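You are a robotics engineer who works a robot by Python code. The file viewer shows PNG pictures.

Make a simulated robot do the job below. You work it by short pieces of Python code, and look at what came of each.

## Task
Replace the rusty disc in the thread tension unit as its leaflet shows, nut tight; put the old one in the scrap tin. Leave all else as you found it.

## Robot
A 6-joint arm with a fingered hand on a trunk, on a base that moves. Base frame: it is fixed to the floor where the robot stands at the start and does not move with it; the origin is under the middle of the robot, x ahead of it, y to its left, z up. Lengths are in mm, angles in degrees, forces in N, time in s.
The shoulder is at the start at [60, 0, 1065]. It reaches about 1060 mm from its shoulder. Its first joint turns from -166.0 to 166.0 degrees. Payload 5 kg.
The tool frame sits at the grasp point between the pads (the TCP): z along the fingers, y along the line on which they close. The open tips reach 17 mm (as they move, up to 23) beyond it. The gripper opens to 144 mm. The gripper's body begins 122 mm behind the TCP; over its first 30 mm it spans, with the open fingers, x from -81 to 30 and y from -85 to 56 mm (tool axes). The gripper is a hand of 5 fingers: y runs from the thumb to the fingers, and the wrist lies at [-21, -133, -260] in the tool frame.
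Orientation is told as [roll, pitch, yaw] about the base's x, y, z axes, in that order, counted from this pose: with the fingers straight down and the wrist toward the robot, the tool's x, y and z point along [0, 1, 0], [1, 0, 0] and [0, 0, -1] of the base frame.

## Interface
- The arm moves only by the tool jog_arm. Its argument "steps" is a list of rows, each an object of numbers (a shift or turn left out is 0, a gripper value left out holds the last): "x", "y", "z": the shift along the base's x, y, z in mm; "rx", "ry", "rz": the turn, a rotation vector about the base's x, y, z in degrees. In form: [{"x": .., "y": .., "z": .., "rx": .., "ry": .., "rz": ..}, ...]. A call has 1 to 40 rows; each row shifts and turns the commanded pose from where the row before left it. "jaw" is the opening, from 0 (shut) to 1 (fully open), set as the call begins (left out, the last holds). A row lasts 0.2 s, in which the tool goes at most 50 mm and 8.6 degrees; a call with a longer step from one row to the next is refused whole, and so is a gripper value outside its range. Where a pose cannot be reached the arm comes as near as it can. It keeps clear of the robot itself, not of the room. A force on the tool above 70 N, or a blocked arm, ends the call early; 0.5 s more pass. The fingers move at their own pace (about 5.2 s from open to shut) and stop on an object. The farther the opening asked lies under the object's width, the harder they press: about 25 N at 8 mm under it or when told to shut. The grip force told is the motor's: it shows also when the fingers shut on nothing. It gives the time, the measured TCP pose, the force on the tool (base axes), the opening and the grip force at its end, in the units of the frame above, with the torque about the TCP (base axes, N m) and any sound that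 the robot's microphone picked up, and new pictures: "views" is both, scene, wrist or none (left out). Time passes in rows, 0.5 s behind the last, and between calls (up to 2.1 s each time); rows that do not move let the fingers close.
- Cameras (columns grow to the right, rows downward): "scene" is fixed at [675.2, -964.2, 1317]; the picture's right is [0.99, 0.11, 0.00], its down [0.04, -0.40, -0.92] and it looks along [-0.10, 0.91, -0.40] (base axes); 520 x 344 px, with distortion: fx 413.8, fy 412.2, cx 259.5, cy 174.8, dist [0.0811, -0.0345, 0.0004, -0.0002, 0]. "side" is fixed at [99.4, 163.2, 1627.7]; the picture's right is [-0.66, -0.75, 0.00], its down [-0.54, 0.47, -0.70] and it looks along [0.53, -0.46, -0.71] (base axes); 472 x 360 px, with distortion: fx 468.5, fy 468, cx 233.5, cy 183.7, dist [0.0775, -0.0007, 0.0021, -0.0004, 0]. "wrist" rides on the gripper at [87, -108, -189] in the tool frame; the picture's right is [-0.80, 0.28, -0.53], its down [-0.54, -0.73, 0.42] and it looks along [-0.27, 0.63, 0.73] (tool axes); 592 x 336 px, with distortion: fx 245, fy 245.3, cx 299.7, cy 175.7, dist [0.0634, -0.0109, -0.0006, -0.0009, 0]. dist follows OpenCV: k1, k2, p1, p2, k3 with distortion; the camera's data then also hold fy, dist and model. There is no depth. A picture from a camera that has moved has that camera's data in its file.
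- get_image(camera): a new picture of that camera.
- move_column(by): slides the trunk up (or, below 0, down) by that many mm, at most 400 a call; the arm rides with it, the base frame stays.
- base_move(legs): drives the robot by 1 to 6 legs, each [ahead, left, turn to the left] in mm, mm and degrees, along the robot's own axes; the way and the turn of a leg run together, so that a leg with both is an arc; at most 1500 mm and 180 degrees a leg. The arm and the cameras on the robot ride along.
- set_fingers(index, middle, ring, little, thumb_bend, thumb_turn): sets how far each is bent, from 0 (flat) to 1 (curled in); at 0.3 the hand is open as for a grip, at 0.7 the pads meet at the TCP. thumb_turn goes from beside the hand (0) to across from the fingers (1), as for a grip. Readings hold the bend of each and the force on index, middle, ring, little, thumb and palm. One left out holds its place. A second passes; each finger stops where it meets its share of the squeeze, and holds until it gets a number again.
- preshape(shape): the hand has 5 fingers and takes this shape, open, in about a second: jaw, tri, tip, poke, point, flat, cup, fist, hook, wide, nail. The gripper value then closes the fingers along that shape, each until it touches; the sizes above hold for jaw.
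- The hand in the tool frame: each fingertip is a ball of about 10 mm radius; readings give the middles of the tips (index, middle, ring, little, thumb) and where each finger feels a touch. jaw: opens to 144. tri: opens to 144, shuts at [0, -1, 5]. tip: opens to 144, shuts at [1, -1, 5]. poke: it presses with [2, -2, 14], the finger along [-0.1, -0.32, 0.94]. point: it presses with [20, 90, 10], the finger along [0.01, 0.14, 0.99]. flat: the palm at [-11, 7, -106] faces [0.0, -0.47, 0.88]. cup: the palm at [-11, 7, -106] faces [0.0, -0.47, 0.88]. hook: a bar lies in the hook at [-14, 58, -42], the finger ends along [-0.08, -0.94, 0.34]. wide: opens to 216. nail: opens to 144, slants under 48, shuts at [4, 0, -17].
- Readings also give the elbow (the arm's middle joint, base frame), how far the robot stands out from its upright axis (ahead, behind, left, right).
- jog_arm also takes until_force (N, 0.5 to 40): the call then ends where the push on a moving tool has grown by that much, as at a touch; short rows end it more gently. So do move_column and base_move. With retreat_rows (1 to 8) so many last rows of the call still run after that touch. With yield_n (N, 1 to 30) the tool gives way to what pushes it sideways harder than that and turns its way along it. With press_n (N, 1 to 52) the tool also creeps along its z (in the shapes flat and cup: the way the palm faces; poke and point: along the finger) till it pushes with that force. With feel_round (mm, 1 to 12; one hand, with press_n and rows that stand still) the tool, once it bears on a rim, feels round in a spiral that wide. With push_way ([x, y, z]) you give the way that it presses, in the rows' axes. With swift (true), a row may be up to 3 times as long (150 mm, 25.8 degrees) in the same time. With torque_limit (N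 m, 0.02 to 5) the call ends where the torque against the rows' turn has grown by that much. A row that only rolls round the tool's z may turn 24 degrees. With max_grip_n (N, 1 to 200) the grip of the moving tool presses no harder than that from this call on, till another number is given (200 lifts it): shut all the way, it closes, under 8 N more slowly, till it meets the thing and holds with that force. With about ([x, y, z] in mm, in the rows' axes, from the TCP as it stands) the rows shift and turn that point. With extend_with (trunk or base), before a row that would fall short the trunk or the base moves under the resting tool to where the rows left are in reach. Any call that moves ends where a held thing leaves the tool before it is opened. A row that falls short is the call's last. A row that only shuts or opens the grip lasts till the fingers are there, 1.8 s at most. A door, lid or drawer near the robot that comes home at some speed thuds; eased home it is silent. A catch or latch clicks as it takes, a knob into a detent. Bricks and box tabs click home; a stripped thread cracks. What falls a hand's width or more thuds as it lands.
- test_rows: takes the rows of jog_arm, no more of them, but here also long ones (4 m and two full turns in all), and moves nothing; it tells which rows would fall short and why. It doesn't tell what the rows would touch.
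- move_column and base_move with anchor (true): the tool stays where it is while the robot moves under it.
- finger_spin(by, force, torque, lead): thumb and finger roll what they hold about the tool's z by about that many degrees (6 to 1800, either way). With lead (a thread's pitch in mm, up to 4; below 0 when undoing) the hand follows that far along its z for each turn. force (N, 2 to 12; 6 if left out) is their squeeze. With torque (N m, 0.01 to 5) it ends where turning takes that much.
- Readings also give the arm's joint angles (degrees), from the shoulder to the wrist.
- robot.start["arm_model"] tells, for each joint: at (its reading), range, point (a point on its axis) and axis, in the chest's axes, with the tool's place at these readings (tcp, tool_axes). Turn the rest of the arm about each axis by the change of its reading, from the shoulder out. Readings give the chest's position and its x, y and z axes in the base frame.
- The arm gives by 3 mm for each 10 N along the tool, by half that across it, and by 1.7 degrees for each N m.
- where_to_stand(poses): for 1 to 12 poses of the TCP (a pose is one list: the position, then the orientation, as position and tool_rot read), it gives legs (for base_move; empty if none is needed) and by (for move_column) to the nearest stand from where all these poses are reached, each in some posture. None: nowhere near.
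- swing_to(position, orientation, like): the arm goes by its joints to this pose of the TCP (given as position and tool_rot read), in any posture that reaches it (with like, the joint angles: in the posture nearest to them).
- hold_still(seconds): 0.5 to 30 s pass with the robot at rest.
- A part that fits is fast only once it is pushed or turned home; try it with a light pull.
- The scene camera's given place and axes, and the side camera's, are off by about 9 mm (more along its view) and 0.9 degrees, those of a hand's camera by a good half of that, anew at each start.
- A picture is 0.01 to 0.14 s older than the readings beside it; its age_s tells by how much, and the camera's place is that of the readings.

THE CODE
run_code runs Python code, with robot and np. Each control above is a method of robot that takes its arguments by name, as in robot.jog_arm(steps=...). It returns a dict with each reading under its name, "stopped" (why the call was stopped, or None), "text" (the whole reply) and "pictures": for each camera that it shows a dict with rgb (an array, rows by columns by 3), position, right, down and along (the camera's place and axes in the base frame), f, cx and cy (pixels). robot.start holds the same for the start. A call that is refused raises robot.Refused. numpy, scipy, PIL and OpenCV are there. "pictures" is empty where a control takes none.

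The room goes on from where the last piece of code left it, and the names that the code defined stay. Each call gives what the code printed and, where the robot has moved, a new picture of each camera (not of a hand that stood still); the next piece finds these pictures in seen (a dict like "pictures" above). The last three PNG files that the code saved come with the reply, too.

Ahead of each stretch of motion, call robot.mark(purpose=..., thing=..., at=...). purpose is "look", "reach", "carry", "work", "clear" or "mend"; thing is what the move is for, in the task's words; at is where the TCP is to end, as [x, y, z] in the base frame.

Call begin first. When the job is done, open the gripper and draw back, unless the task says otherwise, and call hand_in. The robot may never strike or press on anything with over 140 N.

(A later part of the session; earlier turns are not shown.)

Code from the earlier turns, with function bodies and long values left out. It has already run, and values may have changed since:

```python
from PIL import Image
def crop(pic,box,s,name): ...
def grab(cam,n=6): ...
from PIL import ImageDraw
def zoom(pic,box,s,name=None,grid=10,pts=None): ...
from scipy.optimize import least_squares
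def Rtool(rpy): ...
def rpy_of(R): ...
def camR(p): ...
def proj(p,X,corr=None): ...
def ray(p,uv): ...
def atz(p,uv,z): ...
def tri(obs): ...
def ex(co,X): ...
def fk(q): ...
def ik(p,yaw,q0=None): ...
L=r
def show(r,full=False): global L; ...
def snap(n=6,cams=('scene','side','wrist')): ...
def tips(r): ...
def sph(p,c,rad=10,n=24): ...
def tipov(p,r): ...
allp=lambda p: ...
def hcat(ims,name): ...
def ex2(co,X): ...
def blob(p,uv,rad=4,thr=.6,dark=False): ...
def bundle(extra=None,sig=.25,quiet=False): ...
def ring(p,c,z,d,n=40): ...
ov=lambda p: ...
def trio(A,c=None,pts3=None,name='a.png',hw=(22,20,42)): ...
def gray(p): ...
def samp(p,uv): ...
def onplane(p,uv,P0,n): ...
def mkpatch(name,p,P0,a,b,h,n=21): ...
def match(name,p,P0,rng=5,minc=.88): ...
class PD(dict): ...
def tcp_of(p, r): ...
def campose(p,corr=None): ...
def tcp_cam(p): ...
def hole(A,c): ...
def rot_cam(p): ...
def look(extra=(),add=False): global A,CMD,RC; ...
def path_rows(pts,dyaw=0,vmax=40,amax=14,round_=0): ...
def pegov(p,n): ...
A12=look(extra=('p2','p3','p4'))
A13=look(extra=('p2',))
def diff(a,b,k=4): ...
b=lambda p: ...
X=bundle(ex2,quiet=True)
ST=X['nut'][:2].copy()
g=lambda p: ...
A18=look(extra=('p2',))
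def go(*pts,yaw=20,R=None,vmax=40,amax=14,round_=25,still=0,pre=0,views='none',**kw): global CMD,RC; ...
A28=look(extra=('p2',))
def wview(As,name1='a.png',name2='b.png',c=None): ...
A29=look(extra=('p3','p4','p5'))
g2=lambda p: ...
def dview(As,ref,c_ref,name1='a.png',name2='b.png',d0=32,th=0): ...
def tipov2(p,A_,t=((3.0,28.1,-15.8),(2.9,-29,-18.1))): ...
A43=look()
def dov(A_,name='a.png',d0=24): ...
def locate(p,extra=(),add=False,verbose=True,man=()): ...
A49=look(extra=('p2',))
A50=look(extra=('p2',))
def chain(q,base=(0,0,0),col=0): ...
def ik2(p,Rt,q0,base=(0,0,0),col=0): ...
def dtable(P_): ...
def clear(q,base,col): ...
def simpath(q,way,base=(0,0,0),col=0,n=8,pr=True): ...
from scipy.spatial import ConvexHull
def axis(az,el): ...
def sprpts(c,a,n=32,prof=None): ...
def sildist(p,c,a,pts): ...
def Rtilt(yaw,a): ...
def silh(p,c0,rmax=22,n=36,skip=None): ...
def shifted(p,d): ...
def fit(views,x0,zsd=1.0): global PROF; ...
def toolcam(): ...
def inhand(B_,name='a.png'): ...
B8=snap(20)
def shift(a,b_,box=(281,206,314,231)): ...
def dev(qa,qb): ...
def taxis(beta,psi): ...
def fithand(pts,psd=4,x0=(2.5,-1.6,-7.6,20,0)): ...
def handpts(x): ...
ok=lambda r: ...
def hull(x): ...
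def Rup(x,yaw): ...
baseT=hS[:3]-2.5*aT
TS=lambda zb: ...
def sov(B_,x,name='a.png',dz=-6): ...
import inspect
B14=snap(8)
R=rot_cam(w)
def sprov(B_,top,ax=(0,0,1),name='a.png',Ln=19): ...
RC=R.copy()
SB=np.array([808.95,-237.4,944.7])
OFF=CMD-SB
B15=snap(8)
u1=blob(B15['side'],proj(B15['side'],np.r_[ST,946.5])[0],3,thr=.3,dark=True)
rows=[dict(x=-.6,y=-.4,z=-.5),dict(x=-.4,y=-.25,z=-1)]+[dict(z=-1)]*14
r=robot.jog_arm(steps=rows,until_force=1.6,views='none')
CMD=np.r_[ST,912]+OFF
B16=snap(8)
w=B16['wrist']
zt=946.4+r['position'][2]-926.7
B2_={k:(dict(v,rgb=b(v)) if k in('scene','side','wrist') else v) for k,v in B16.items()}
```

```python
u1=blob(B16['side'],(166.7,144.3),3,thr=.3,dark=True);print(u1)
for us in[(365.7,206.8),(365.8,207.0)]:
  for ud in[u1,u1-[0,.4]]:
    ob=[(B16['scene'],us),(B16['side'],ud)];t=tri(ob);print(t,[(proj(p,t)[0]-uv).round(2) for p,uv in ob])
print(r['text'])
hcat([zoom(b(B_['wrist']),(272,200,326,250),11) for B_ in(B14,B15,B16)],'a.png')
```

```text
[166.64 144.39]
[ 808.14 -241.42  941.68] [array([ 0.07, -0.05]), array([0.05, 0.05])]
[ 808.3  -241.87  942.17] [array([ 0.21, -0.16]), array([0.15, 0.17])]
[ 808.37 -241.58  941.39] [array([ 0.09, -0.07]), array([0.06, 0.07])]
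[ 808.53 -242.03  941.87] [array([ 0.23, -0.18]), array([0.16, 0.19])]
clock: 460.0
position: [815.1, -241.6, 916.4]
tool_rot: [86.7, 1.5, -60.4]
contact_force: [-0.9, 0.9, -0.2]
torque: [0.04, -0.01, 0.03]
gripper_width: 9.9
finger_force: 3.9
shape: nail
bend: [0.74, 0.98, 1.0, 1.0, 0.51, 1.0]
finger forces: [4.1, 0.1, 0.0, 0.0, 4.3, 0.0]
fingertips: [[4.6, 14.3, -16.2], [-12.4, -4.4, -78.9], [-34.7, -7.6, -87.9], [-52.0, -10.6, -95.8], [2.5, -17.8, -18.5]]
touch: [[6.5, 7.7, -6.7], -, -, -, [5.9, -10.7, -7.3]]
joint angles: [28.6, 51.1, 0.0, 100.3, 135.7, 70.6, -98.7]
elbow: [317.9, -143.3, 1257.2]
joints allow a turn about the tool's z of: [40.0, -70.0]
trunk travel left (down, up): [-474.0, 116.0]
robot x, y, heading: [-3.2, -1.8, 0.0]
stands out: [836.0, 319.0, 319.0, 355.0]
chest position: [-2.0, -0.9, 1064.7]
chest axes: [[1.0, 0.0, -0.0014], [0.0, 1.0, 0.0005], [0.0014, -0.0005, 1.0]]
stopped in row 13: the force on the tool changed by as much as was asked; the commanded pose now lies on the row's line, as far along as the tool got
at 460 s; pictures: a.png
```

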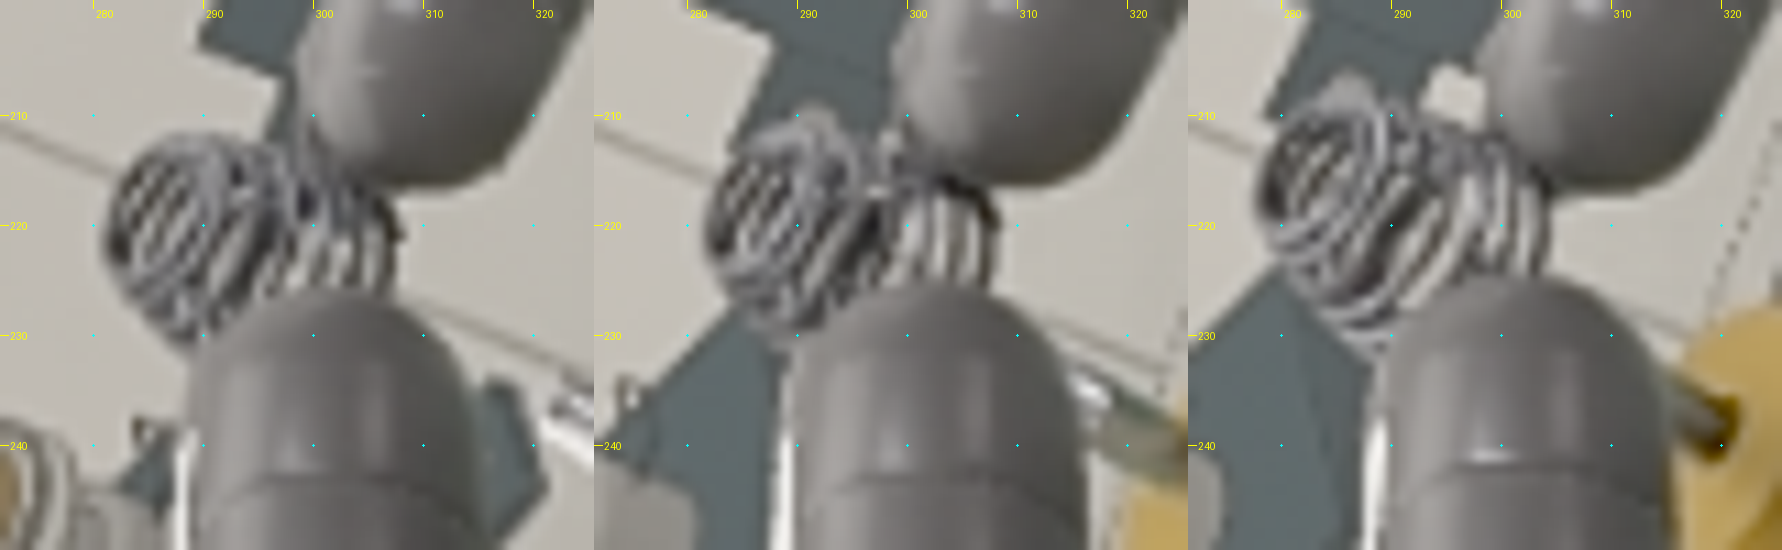

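```python
import cv2
def shiftof(p0,p1,box,g=(0,0)):
    a=cv2.GaussianBlur(p0['rgb'].astype(np.float32),(0,0),.6);c=cv2.GaussianBlur(p1['rgb'].astype(np.float32),(0,0),.6)
    xs,ys=np.meshgrid(np.arange(box[0],box[2]).astype(np.float32),np.arange(box[1],box[3]).astype(np.float32))
    from scipy.ndimage import map_coordinates as mc
    t=a[box[1]:box[3],box[0]:box[2]]
    def f(d): return np.concatenate([(mc(c[...,k],[ys+d[1],xs+d[0]],order=3)*d[2]-t[...,k]).ravel() for k in range(3)])
    s=least_squares(f,[g[0],g[1],1],loss='cauchy',f_scale=4,diff_step=None,x_scale=[1,1,.02],jac=lambda d:np.stack([(f(d+e)-f(d-e))/2/e.sum() for e in np.diag([.05,.05,.01])],1));return s.x[:2]
def handshift(Ba,Bb,Ta,g):
    P0=Ta+RC@np.array([0,-45,-45.]);ob=[]
    for k,h in(('scene',9),('side',8)):
        uv=proj(Ba[k],P0)[0];u,v=np.round(uv).astype(int)
        d=shiftof(Ba[k],Bb[k],(u-h,v-h,u+h,v+h),proj(Ba[k],P0+g)[0]-uv);ob.append((Ba[k],uv+d))
    t=tri(ob);print('shift',t-P0,[(proj(p,t)[0]-uv).round(2) for p,uv in ob]);return t-P0
handshift(B14,B15,SB+OFF,np.array([1.2,-3.1,-17.2]));handshift(B15,B16,np.r_[ST,927.5]+OFF,np.array([-1,-.6,-10]))
hcat([zoom(b(B_['scene']),(345,195,385,235),10) for B_ in(B15,B16)]+[zoom(b(B_['side']),(150,135,190,175),10) for B_ in(B15,B16)],'a.png')
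zoom(b(B16['wrist']),(272,202,312,238),24,'b.png',grid=2)
r=robot.hold_still(seconds=1.0);show(r);print(r['text'][-300:])
```

```text
shift [  1.86  -3.17 -17.66] [array([ 0.01, -0.  ]), array([0., 0.])]
shift [-1.81 -0.83 -8.88] [array([-0.04,  0.03]), array([-0.03, -0.03])]
t 461.0 stop None pos [815.1, -241.6, 916.4] [86.7, 1.5, -60.4] F [0.2, 1.2, -0.6] T [0.0, 0.02, -0.05] w 9.9 ff 3.9 [4.1, 0.0, 0.1, 0.0, 4.3, 0.0] tips [4.6, 14.3, -16.2] [2.5, -17.8, -18.5]
   mean force [-0.18, 0.22, 0.05]
   touch [[5.3, 8.2, -7.7], None, None, None, [6.0, -10.9, -6.7]]
, 100.3, 135.7, 70.6, -98.8]
elbow: [317.9, -143.3, 1257.2]
trunk travel left (down, up): [-474.0, 116.0]
robot x, y, heading: [-3.2, -1.8, 0.0]
stands out: [836.0, 319.0, 319.0, 355.0]
chest position: [-2.0, -0.9, 1064.7]
chest axes: [[1.0, 0.0, -0.0014], [0.0, 1.0, 0.0005], [0.0014, -0.0005, 1.0]]
at 461 s; pictures: scene, wrist, side, a.png, b.png
```

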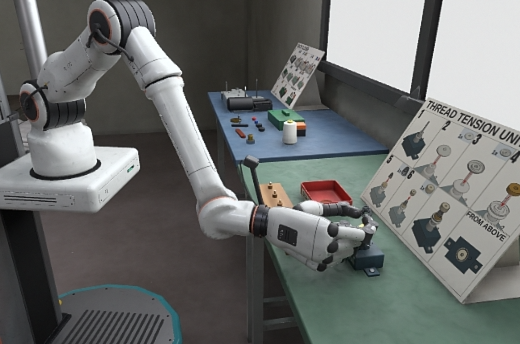

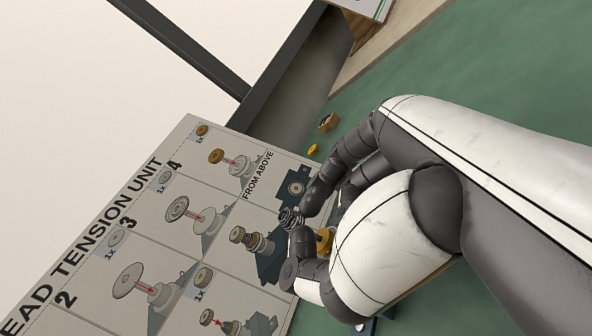

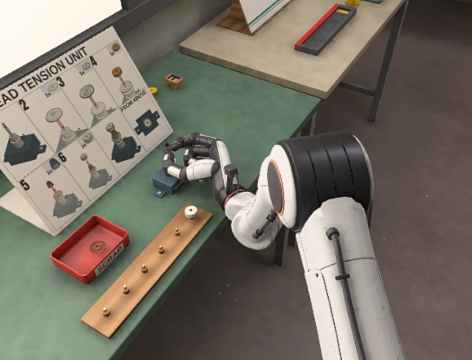

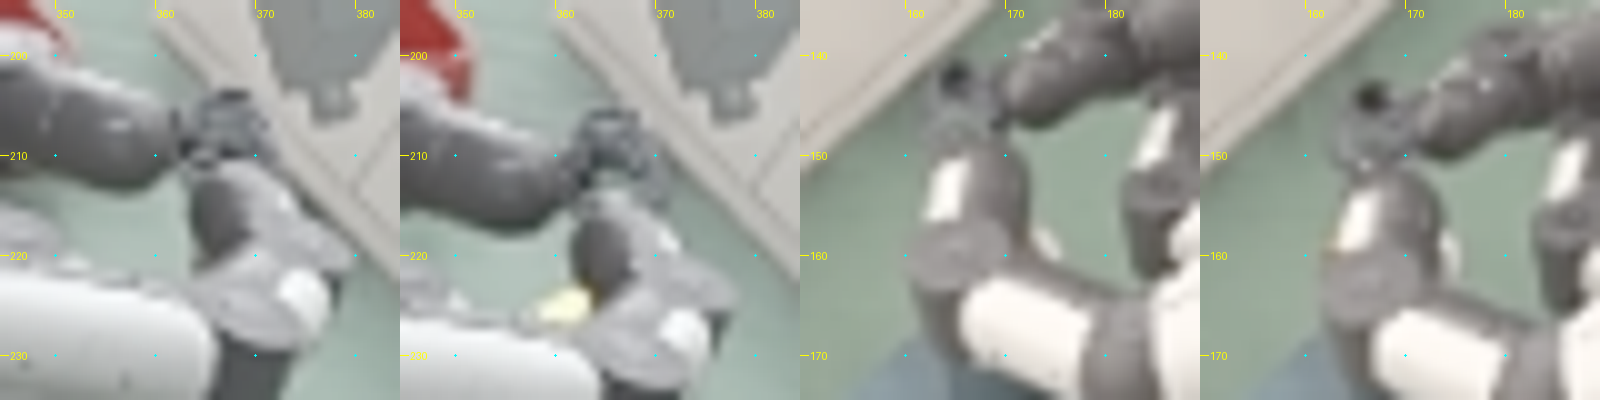

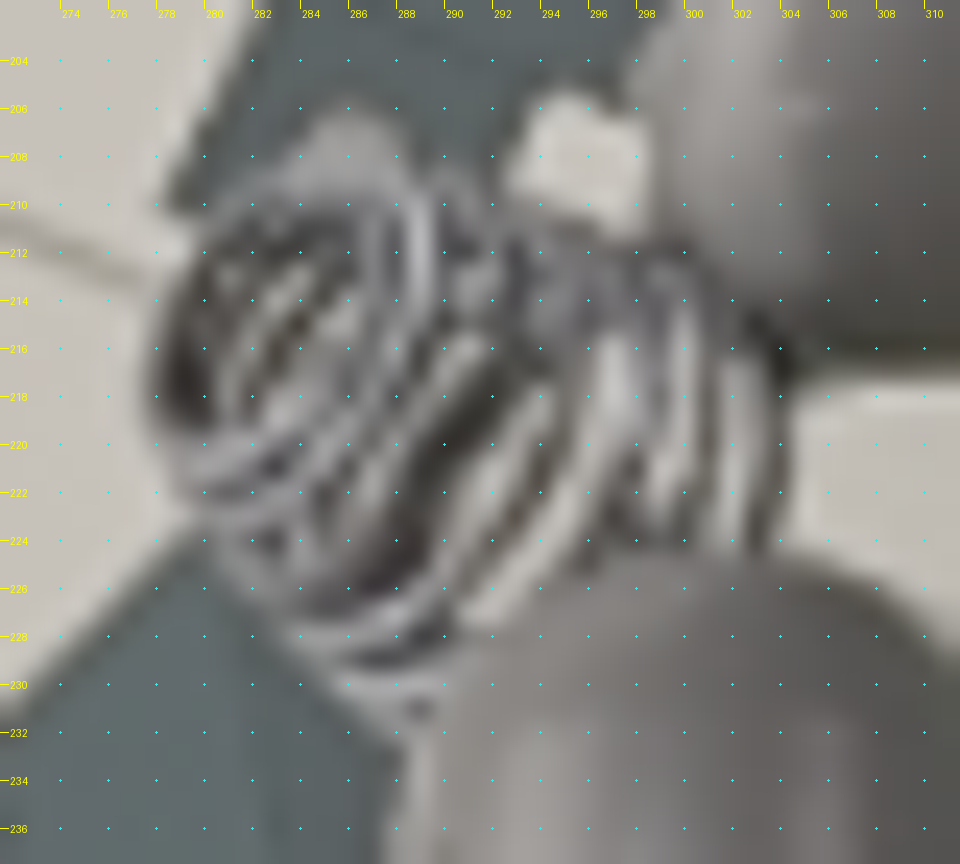

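```python
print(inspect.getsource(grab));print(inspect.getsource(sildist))
B17={k:dict(grab(k,16),cam=k) for k in('scene','side','wrist')};B17['r']=L
def st(p,box,lo=None,hi=None):
    a=p['rgb'].astype(float);c=a[box[1]:box[3],box[0]:box[2]]
    lo=np.percentile(c,1) if lo is None else lo;hi=np.percentile(c,90) if hi is None else hi
    return np.clip((a-lo)/(hi-lo)*255,0,255).astype(np.uint8)
bx1=(355,201,377,223);bx2=(156,138,178,160)
hcat([zoom(st(B17['scene'],bx1),bx1,36,grid=2),zoom(st(B17['side'],bx2),bx2,36,grid=2)],'a.png')
bx3=(306,220,336,260)
zoom(st(B17['wrist'],bx3),bx3,22,'b.png',grid=2)
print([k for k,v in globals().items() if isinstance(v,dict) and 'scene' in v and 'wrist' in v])
```

```text
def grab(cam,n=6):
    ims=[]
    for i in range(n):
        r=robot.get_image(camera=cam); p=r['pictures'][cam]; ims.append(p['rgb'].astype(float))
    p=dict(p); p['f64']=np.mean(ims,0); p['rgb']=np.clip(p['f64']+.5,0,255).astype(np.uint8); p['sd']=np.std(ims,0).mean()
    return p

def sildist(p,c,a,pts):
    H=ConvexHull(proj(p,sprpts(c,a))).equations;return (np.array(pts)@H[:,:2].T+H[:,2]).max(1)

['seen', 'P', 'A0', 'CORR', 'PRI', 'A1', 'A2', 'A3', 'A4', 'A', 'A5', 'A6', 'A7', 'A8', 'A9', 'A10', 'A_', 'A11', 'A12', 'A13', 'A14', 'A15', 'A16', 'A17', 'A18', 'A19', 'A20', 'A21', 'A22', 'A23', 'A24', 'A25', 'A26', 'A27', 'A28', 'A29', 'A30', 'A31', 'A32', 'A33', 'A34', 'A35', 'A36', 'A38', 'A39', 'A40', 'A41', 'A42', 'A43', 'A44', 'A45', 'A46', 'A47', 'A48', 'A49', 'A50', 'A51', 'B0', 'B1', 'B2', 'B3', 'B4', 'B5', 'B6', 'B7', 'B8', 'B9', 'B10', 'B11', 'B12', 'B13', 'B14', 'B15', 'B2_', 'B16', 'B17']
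at 461 s; pictures: a.png, b.png
```

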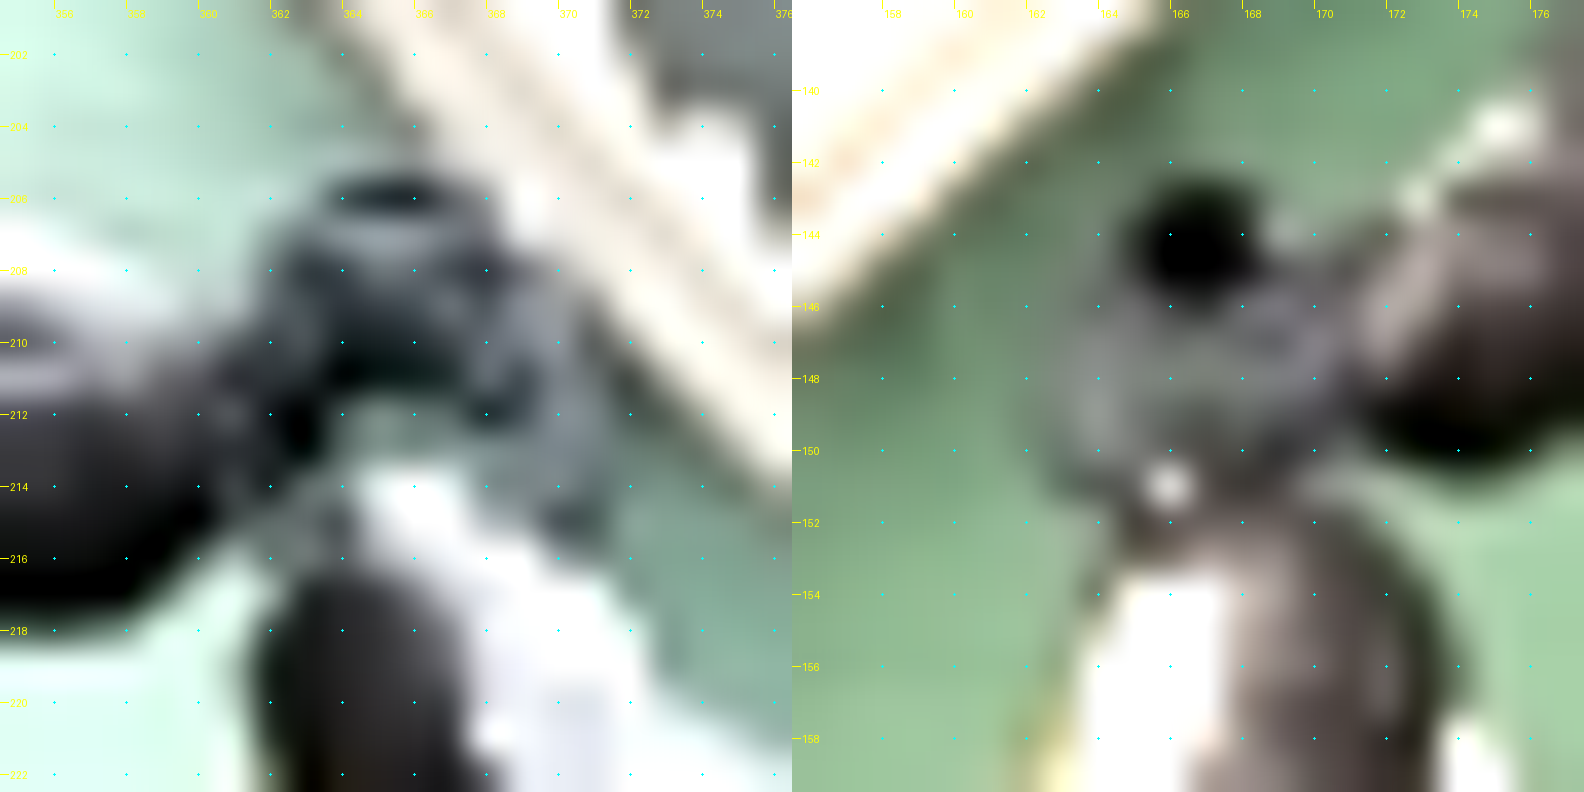

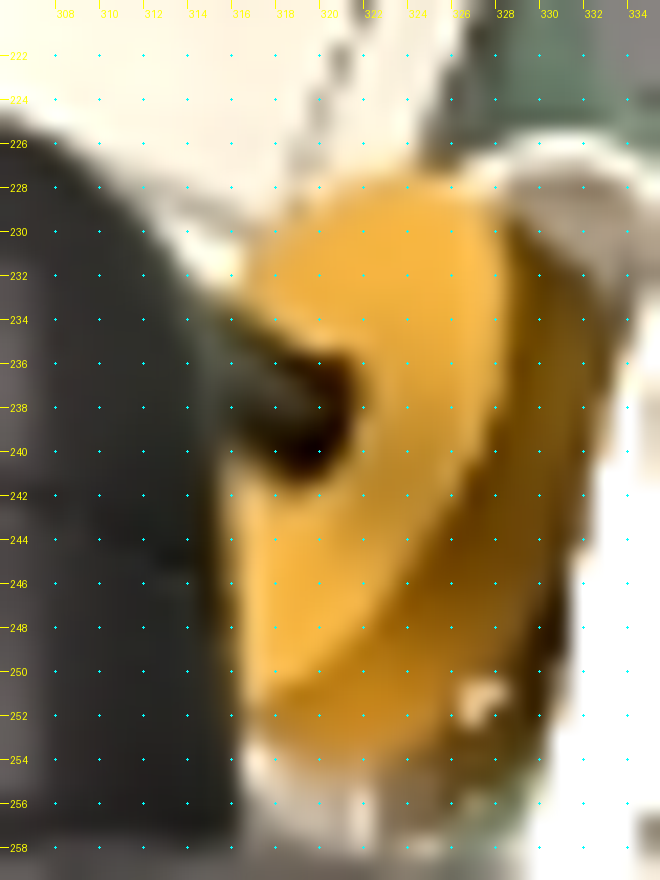

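```python
E={'scene':[(371.4,213.5),(371.4,214.8),(370.7,210.3),(368.4,206.3),(365.5,205.3),(362.6,206.5),(361.7,208.5)],
'side':[(162.3,149),(162.7,150.8),(163.0,146.5),(164.2,144),(166.7,142.3),(169.6,143.7),(170.5,150.2)],
'wrist':[(277.6,217),(278.2,214),(279.3,211.3),(278.0,220),(279.6,223),(281.7,226),(284.5,229.5),(287.5,232.2),(304.5,219),(304.5,221),(304.1,223.8),(294.5,210.4),(297,211.2),(282,209)]}
w=B17['wrist'];X['sfoot']=np.r_[ST,897.5]
T0=locate(w);print(proj(w,X['sfoot']))
T=locate(w,man=[('sfoot',(319.4,238.3))]*3);R=rot_cam(w);print(rpy_of(R),proj(w,X['sfoot']))
def jfit(B_,E,x0,T,R,use=('scene','side','wrist'),u1=None):
    def ax(x): a=np.array([np.tan(np.radians(x[3])),np.tan(np.radians(x[4])),1]);return a/np.linalg.norm(a)
    def f(x):
        a=ax(x);o=[]
        for k in use:
            c=x[:3]+a*9+(x[5:8] if k=='wrist' else 0)
            o.append(sildist(B_[k],c,a,E[k])/(.35 if k=='wrist' else .25))
        o.append(x[5:8]/[1,.25,1]);o.append([(a@R[:,1])/np.radians(4)])
        if u1 is not None:o.append((proj(B_['side'],x[:3]+a*18.5)[0]-u1)/.2)
        return np.concatenate(o)
    s=least_squares(f,np.r_[x0,0,0,0,0,0],loss='soft_l1');x=s.x
    print('base',x[:3],'off',x[:2]-ST,'tilt',x[3:5],'cam',x[5:],'cost',round(s.cost,1),'sd',np.sqrt(np.diag(np.linalg.pinv(s.jac.T@s.jac)))[:5]);return x,ax(x)
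x,a=jfit(B17,E,[809,-241,922.7],T,R,use=('scene','side'),u1=u1)
x,a=jfit(B17,E,[809,-241,922.7],T,R,u1=u1)
h2=fithand(E['wrist'],x0=(7,-1.6,-7,3,0));aa=taxis(*h2[3:]);print('inhand->world',T+R@(h2[:3]-aa*2.5),R@aa)
sprov(B17,x[:3]+a*19.14,a)
```

```text
located [ 817.69 -240.27  917.07] n 9 rms 0.4 d [-1.41  0.48  2.31  0.02 -0.07 -0.06] sd [0.7  0.65 0.58]
[[318.92 239.8 ]]
located [ 818.06 -239.15  916.58] n 12 rms 0.4 d [-1.83  2.96  2.33  0.34 -0.02  0.05] sd [0.48 0.44 0.56]
[ 86.81   1.4  -60.58] [[319.34 238.48]]
base [ 810.47 -240.77  923.27] off [ 0.32 -0.26] tilt [-7.14 -4.14] cam [0. 0. 0.] cost 4.5 sd [0.33 0.65 0.33 1.97 2.91]
base [ 810.5  -240.35  923.15] off [0.35 0.15] tilt [-7.   -4.77] cam [ 1.16  0.2  -0.56] cost 9.5 sd [0.33 0.36 0.33 1.86 1.48]
ring [ 8.   -1.38 -5.13] beta,psi [18.39 -5.25] cost 2.7 sd [0.68 0.42 0.8  5.06 3.83]
inhand->world [ 814.06 -240.25  922.48] [-0.26 -0.07  0.96]
at 461 s; pictures: a.png
```

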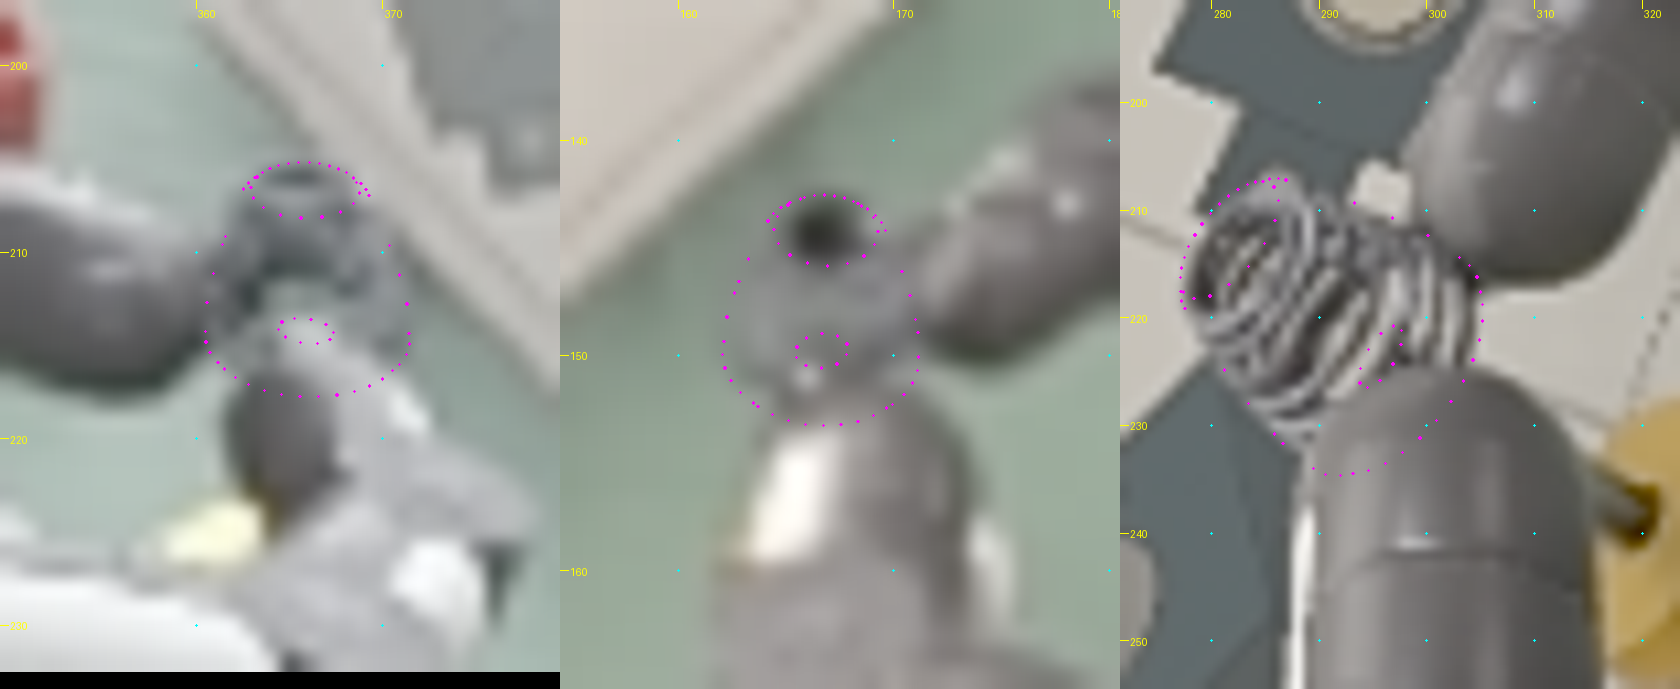

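```python
bx1=(356,199,378,221);bx2=(155,136,177,158);bx3=(277,203,313,239)
hcat([zoom(st(B15['scene'],bx1),bx1,27,grid=2),zoom(st(B15['side'],bx2),bx2,27,grid=2),zoom(st(B15['wrist'],bx3),bx3,16.5,grid=2)],'a.png')
bx1=(356,190,378,212);bx2=(153,131,175,153)
hcat([zoom(st(B14['scene'],bx1),bx1,27,grid=2),zoom(st(B14['side'],bx2),bx2,27,grid=2),zoom(st(B14['wrist'],bx3),bx3,16.5,grid=2)],'b.png')
bx3=(314,228,338,252);bx1=(354,208,378,232);bx2=(155,143,179,167)
hcat([zoom(B14['wrist'],bx3,24,grid=2),zoom(B8['scene'],bx1,24,grid=2,pts=np.vstack([ring(B8['scene'],ST,z,5.5,10) for z in(923,897.5)])),zoom(B8['side'],bx2,24,grid=2,pts=np.vstack([ring(B8['side'],ST,z,5.5,10) for z in(923,897.5)]))],'c.png')
```

```text
at 461 s; pictures: a.png, b.png, c.png
```

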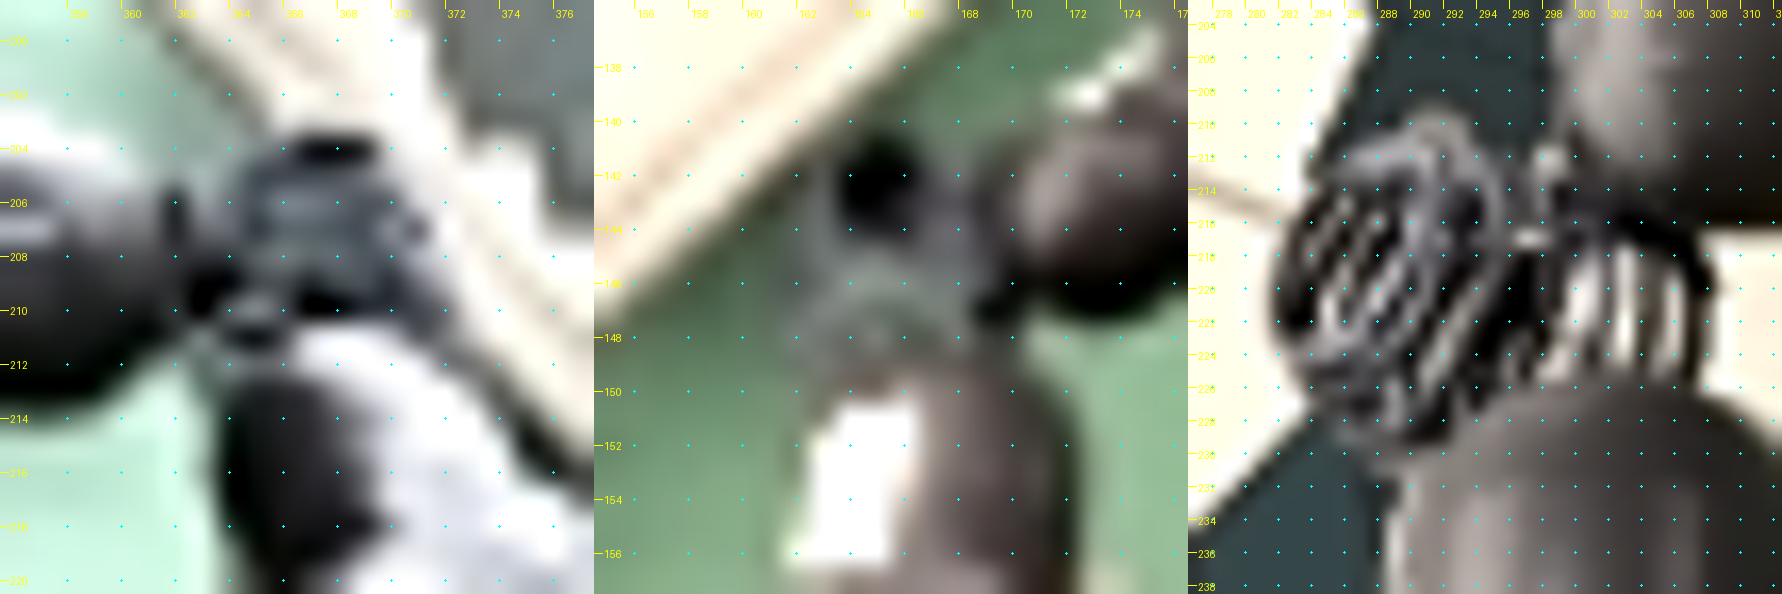

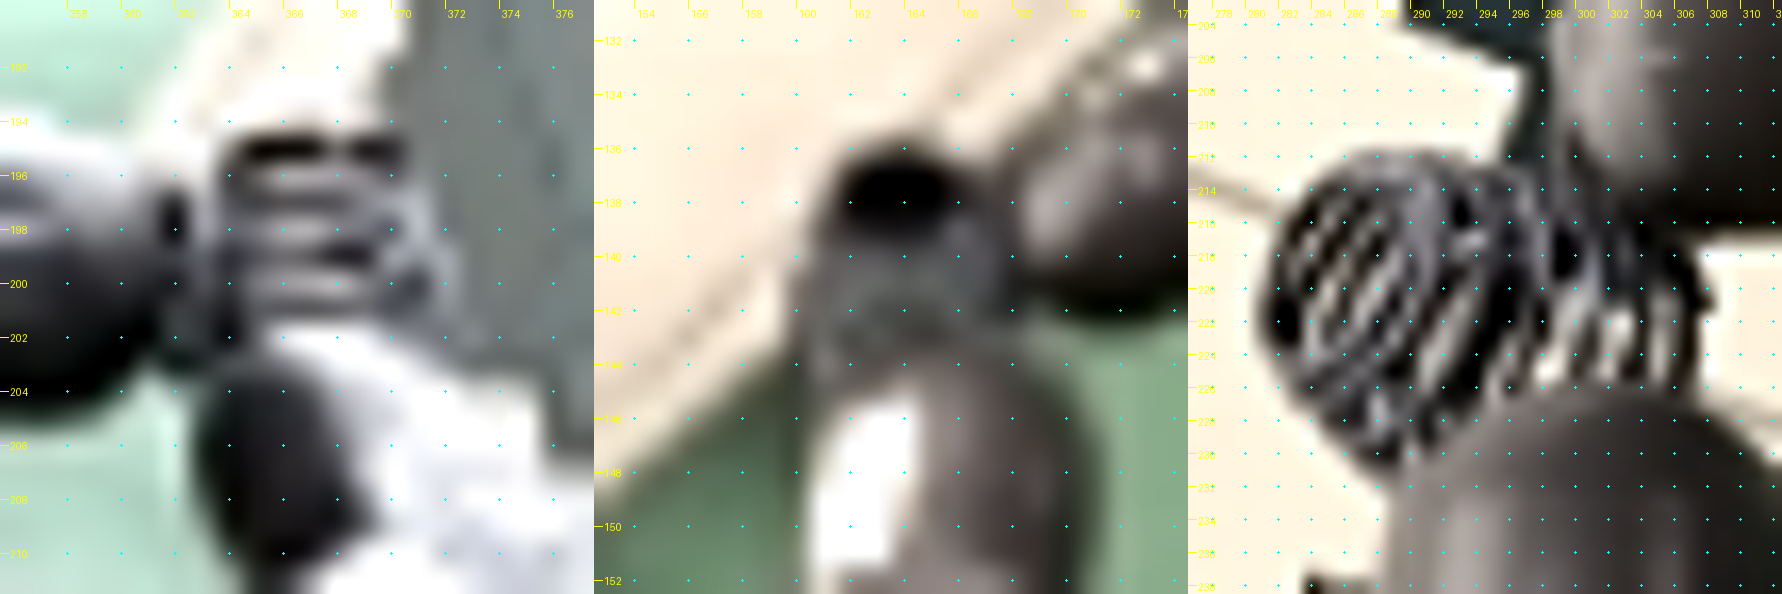

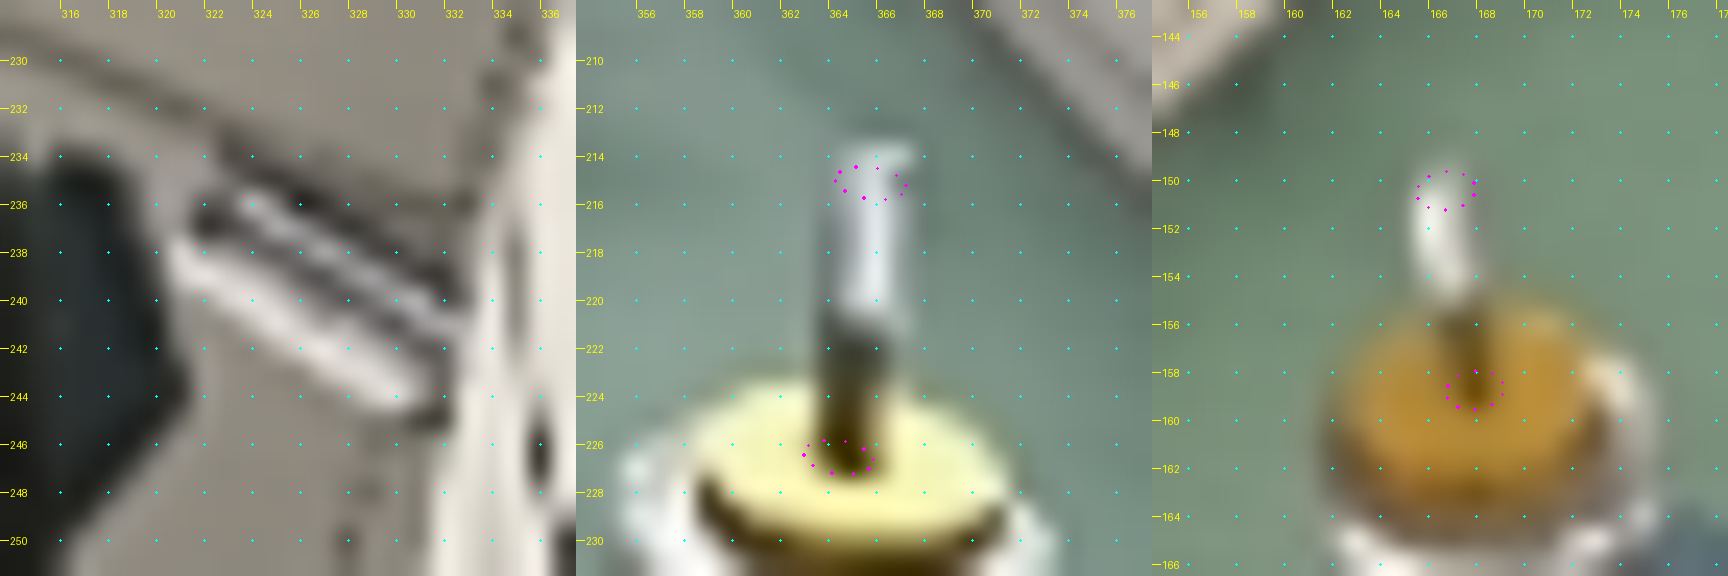

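```python
E15={'scene':[(367.7,203.4),(370.3,205.2),(371.3,207.2),(372.0,209.8),(364.2,205),(363.2,207)],
'side':[(165,140.4),(162.3,142.5),(161.2,145.5),(161.2,148.3),(167.8,141.5)],
'wrist':[(281.4,221),(282,216.5),(283.5,213.8),(282,224),(283.8,226.8),(287,230),(288.5,231),(308.6,219.5),(308.3,222.5),(307.6,225),(287,211.3)]}
E14={'scene':[(366,194.3),(369.3,194.4),(363.5,195.8),(362.8,198),(370.7,195.5),(372.2,199.5),(372.7,202.5)],
'side':[(163.7,135.6),(161.2,137),(160.3,139.5),(159.7,142),(166.4,137)],
'wrist':[(280.7,221.5),(281.3,217),(283.5,213.8),(287,211.7),(291,211.7),(294.5,212.3),(281.7,225),(284,228),(287.5,231.3),(307.6,218.5),(307.5,223),(307,226)]}
T17,R17=T.copy(),R.copy()
X['stop']=np.r_[ST,925.]
T15=locate(B15['wrist'],man=[('sfoot',(328.3,242.6))]*3);T14=locate(B14['wrist'],man=[('stop',(321.6,236.1))]*3)
for B_,E_,x0,T_,u_ in((B14,E14,[809,-237.4,944.7],T14,None),(B15,E15,[811,-240,927.4],T15,None),(B17,E,[809,-241,922.7],T17,None)):
    for use in(('scene','side'),('scene','side','wrist')):
        x,a=jfit(B_,E_,x0,T_,R17,use=use)
    print('   in tool',R17.T@(x[:3]-T_),np.degrees(R17.T@a))
    fithand(E_['wrist'],x0=(4,-1.6,-7,3,0))
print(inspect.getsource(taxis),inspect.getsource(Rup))
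for n in range(30,52):
    a_=globals().get('A%d'%n)
    if a_ and 'r' in a_: q=a_['r'];print(n,q.get('clock'),q['position'],q['contact_force'],q['gripper_width'],q['stopped'] and q['stopped'][:30],a_.get('T'))
```

```text
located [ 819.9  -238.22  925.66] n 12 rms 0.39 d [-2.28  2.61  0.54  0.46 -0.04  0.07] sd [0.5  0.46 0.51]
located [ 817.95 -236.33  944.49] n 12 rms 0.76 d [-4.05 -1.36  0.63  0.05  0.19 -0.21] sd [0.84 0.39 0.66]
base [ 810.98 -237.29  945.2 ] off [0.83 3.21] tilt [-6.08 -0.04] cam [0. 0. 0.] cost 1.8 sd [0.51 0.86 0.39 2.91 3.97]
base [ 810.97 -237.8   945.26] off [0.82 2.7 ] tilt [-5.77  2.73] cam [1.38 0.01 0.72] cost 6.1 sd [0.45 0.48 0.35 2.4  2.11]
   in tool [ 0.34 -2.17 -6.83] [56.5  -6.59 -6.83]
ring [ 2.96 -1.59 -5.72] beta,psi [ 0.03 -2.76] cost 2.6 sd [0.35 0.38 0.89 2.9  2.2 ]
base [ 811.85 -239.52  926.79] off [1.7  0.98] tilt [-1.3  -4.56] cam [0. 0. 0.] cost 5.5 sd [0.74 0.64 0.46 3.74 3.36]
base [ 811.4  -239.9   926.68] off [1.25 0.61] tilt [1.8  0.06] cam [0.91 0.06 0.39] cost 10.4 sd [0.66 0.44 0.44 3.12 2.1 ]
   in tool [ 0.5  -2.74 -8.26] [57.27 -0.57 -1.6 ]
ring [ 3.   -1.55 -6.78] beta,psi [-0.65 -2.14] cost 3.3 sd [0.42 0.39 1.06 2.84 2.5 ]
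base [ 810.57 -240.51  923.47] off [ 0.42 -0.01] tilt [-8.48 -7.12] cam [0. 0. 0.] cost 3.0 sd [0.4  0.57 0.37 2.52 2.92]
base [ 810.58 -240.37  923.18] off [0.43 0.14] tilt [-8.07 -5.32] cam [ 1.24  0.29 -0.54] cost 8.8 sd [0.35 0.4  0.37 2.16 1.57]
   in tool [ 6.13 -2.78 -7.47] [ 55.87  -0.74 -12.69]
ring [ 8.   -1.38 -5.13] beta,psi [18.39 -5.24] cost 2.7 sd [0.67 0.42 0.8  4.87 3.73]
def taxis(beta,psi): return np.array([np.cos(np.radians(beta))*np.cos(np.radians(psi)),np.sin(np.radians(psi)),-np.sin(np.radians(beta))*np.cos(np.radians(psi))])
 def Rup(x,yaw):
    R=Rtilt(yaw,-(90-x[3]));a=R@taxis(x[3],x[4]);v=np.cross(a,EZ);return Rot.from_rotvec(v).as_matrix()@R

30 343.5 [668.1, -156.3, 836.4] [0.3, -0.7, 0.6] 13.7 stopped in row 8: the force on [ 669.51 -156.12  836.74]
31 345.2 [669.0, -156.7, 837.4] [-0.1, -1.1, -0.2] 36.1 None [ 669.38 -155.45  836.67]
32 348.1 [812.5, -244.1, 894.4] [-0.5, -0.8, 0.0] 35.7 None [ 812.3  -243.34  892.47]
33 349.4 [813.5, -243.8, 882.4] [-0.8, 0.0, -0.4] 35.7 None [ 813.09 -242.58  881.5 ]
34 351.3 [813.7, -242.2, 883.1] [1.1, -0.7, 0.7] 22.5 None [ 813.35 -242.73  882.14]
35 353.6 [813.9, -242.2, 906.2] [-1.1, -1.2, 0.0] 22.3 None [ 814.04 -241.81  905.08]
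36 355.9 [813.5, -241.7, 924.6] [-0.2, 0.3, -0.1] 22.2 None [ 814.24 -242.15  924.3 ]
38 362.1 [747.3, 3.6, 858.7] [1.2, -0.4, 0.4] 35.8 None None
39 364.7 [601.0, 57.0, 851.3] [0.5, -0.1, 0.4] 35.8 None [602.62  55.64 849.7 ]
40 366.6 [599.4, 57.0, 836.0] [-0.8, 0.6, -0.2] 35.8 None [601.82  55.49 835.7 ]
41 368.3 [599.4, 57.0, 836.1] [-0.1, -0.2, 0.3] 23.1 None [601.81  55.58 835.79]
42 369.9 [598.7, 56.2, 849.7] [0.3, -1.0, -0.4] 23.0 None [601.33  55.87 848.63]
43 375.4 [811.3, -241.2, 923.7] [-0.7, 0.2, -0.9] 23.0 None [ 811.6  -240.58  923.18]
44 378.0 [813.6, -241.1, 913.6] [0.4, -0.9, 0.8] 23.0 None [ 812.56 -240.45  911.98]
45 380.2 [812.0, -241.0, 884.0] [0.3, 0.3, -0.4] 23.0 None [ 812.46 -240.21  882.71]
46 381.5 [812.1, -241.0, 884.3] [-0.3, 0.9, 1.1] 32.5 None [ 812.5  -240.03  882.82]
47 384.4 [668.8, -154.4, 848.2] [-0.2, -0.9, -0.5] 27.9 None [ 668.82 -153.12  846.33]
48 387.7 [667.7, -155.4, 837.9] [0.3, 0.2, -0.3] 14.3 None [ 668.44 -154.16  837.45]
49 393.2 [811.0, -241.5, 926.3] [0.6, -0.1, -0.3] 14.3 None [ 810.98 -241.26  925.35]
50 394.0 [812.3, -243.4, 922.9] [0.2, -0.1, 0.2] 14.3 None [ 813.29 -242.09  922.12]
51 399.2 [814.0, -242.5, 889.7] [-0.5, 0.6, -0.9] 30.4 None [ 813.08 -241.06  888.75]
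at 461 s; pictures: none, as the robot has not moved
```

```python
ims=[];names=[]
for n in range(10,30):
    a_=globals().get('A%d'%n)
    if a_ and 'r' in a_:
        q=a_['r'];print(n,q.get('clock'),q['position'],q['contact_force'],q['gripper_width'],q.get('shape'),q['stopped'] and q['stopped'][:30],a_.get('T'),q.get('touch'))
        if q['position'][0]<790 or q['position'][2]>935:
            im=Image.new('RGB',(240,520));im.paste(zoom(a_['scene'],(354,206,378,232),10,grid=0),(0,0));im.paste(zoom(a_['side'],(155,141,179,167),10,grid=0),(0,260));ImageDraw.Draw(im).text((3,3),str(n));ims.append(im)
hcat(ims[:8],'a.png')
```

```text
10 293.7 [682.6, -206.4, 855.8] [0.6, -0.1, 1.0] 19.4 tip stopped in row 8: the force on [ 683.11 -206.4   855.28] [[0.1, 13.6, 5.1], None, None, None, [0.9, -12.6, 3.3]]
11 295.1 [683.1, -206.1, 855.8] [-0.8, 1.4, 2.1] 20.0 tip stopped in row 4: the force on [ 683.5  -206.    855.27] [[0.1, 12.5, 6.2], None, None, None, [2.5, -13.1, 3.9]]
12 296.8 [683.0, -206.6, 854.7] [-0.1, -1.4, 0.7] 34.4 tip None [ 683.31 -205.58  854.34] None
13 299.5 [809.6, -242.7, 935.7] [-0.2, 0.2, -0.5] 34.4 tip None [ 810.26 -241.41  934.2 ] None
14 302.7 [810.1, -240.2, 914.8] [-0.1, 1.5, 2.0] 14.9 tip None [ 810.54 -240.06  914.41] [[-0.9, 8.2, 9.4], None, None, None, [0.6, -9.1, 7.2]]
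15 304.0 [810.3, -241.4, 933.4] [0.2, 0.9, -0.5] 12.8 tip None [ 810.76 -240.66  932.86] [[-0.9, 7.3, 6.9], None, None, None, [-1.5, -9.1, 4.8]]
16 306.5 [679.6, -161.0, 946.0] [-0.1, 0.3, 0.6] 1.2 tip stopped in row 11: the held th [ 680.24 -160.3   946.3 ] None
17 306.5 [679.6, -161.0, 946.0] [-0.1, 0.3, 0.6] 1.2 tip stopped in row 11: the held th None None
18 312.4 [810.2, -241.9, 950.5] [0.3, 0.2, -0.4] 35.3 nail None [ 810.23 -242.06  950.32] None
19 314.3 [811.0, -243.5, 896.0] [0.1, 0.1, 0.1] 26.6 nail None [ 810.85 -243.55  895.46] None
20 316.0 [811.9, -244.5, 885.2] [-0.5, 0.2, 0.1] 26.6 nail None [ 811.53 -243.39  884.66] None
21 317.5 [812.3, -245.3, 884.1] [3.2, 0.6, 1.1] 16.3 nail None [ 812.26 -243.26  885.5 ] [[0.9, 11.5, -9.4], None, None, None, [3.7, -12.8, -8.2]]
22 320.1 [812.0, -244.6, 903.7] [0.2, 0.3, 0.5] 13.1 nail stopped in row 7: the held thi [ 811.54 -243.1   901.13] None
23 322.4 [811.7, -243.0, 901.9] [1.9, 1.7, -1.0] 1.3 nail None [ 811.96 -242.71  901.02] [[3.0, 2.1, -15.0], None, None, None, [2.2, -3.1, -17.9]]
24 327.7 [812.5, -244.0, 887.5] [3.0, 1.3, -0.1] 10.5 nail None [ 813.04 -242.96  887.74] [[2.4, 8.7, -7.5], None, None, None, [2.2, -5.9, -18.0]]
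25 331.8 [812.7, -243.9, 886.0] [2.0, -1.7, 1.5] 15.8 nail None [ 812.49 -243.35  885.51] [[0.9, 11.1, -6.8], None, None, None, [5.2, -11.9, -7.9]]
26 333.5 [813.0, -243.0, 899.2] [2.3, 0.4, 0.4] 14.9 nail None [ 812.99 -243.17  898.93] [[1.6, 9.0, -7.3], None, None, None, [5.2, -13.2, -7.1]]
27 335.0 [812.9, -243.1, 899.3] [1.4, -0.2, -0.4] 14.5 nail None [ 812.92 -243.34  898.99] [[1.3, 11.0, -6.2], None, None, None, [6.3, -12.8, -6.6]]
28 336.8 [813.6, -244.1, 913.5] [-0.3, 0.6, -0.6] 14.2 nail None [ 813.36 -243.19  913.11] [[0.0, 10.3, -7.1], None, None, None, [2.4, -13.3, -6.8]]
29 341.2 [670.8, -157.7, 849.2] [-0.2, 0.4, 0.0] 13.9 nail None [ 670.1  -155.57  849.65] [[-0.6, 10.4, -7.4], None, None, None, [-2.1, -12.1, -6.6]]
at 461 s; pictures: a.png
```

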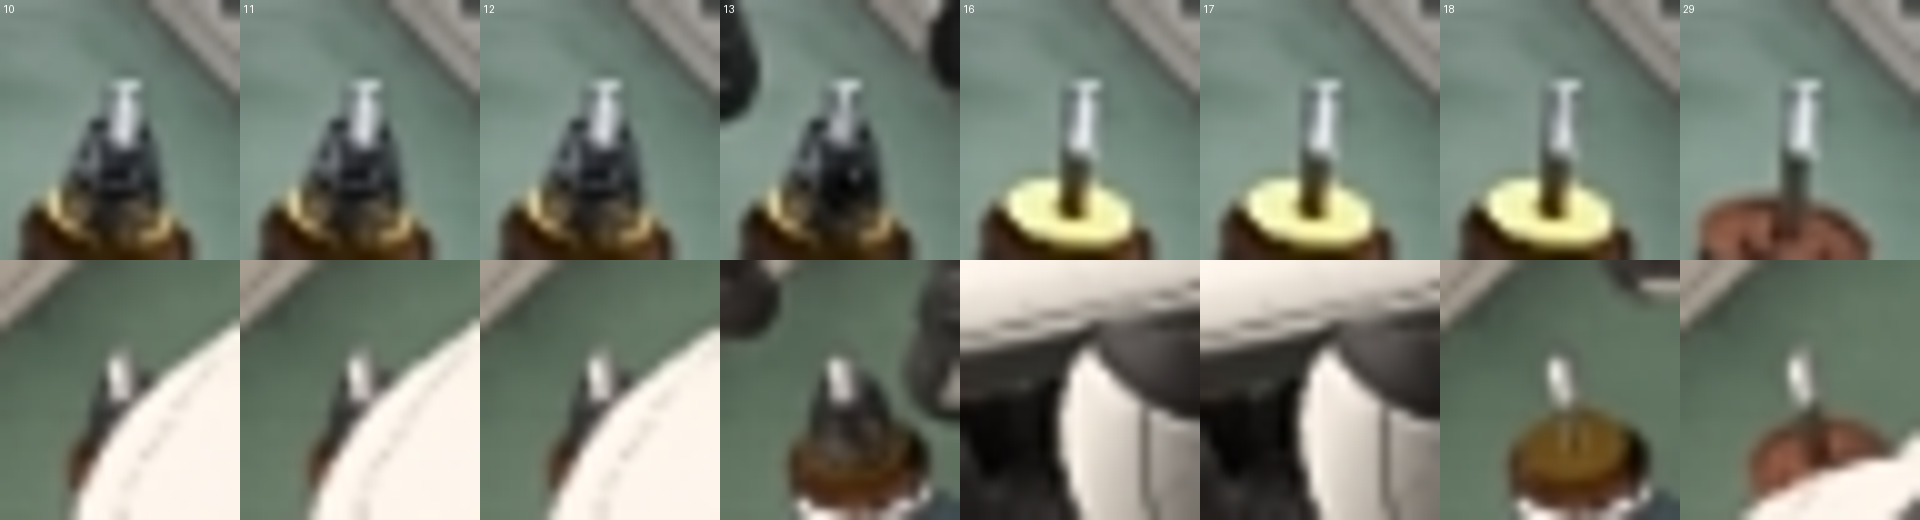

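```python
bx1=(354,211,376,233);bx2=(157,145,179,167)
P_=sprpts(np.r_[ST,897.5+9],np.array([0,0,1.]))
def f(p):
    uv=proj(p,P_);return np.vstack([uv[ConvexHull(uv).vertices],uv[-32::2],ring(p,ST,925,6,10),ring(p,ST,897.5,24,30)])
u,v=np.round(proj(A13['wrist'],np.r_[ST,910])[0]).astype(int);bx3=(u-22,v-22,u+22,v+22)
hcat([zoom(b(A12['scene']),bx1,27,grid=2,pts=f(A12['scene'])),zoom(b(A13['side']),bx2,27,grid=2,pts=f(A13['side'])),zoom(b(A13['wrist']),bx3,13.5,grid=4,pts=f(A13['wrist']))],'a.png')
u,v=np.round(proj(A18['wrist'],np.r_[ST,910])[0]).astype(int);bx3=(u-22,v-22,u+22,v+22)
g=lambda p:np.vstack([ring(p,ST,925,6,10),ring(p,ST,897.5,6,10),ring(p,ST,897.5,24,30)])
hcat([zoom(b(A18['scene']),bx1,27,grid=2,pts=g(A18['scene'])),zoom(b(A18['side']),bx2,27,grid=2,pts=g(A18['side'])),zoom(b(A18['wrist']),bx3,13.5,grid=4,pts=g(A18['wrist']))],'b.png')
ims=[]
for a_ in(A28,A29,A43,A49,A50):
    u,v=np.round(proj(a_['wrist'],a_['T']+[0,0,4])[0]).astype(int);ims.append(zoom(b(a_['wrist']),(u-24,v-28,u+24,v+28),8,grid=0))
hcat(ims,'c.png')
```

```text
at 461 s; pictures: a.png, b.png, c.png
```

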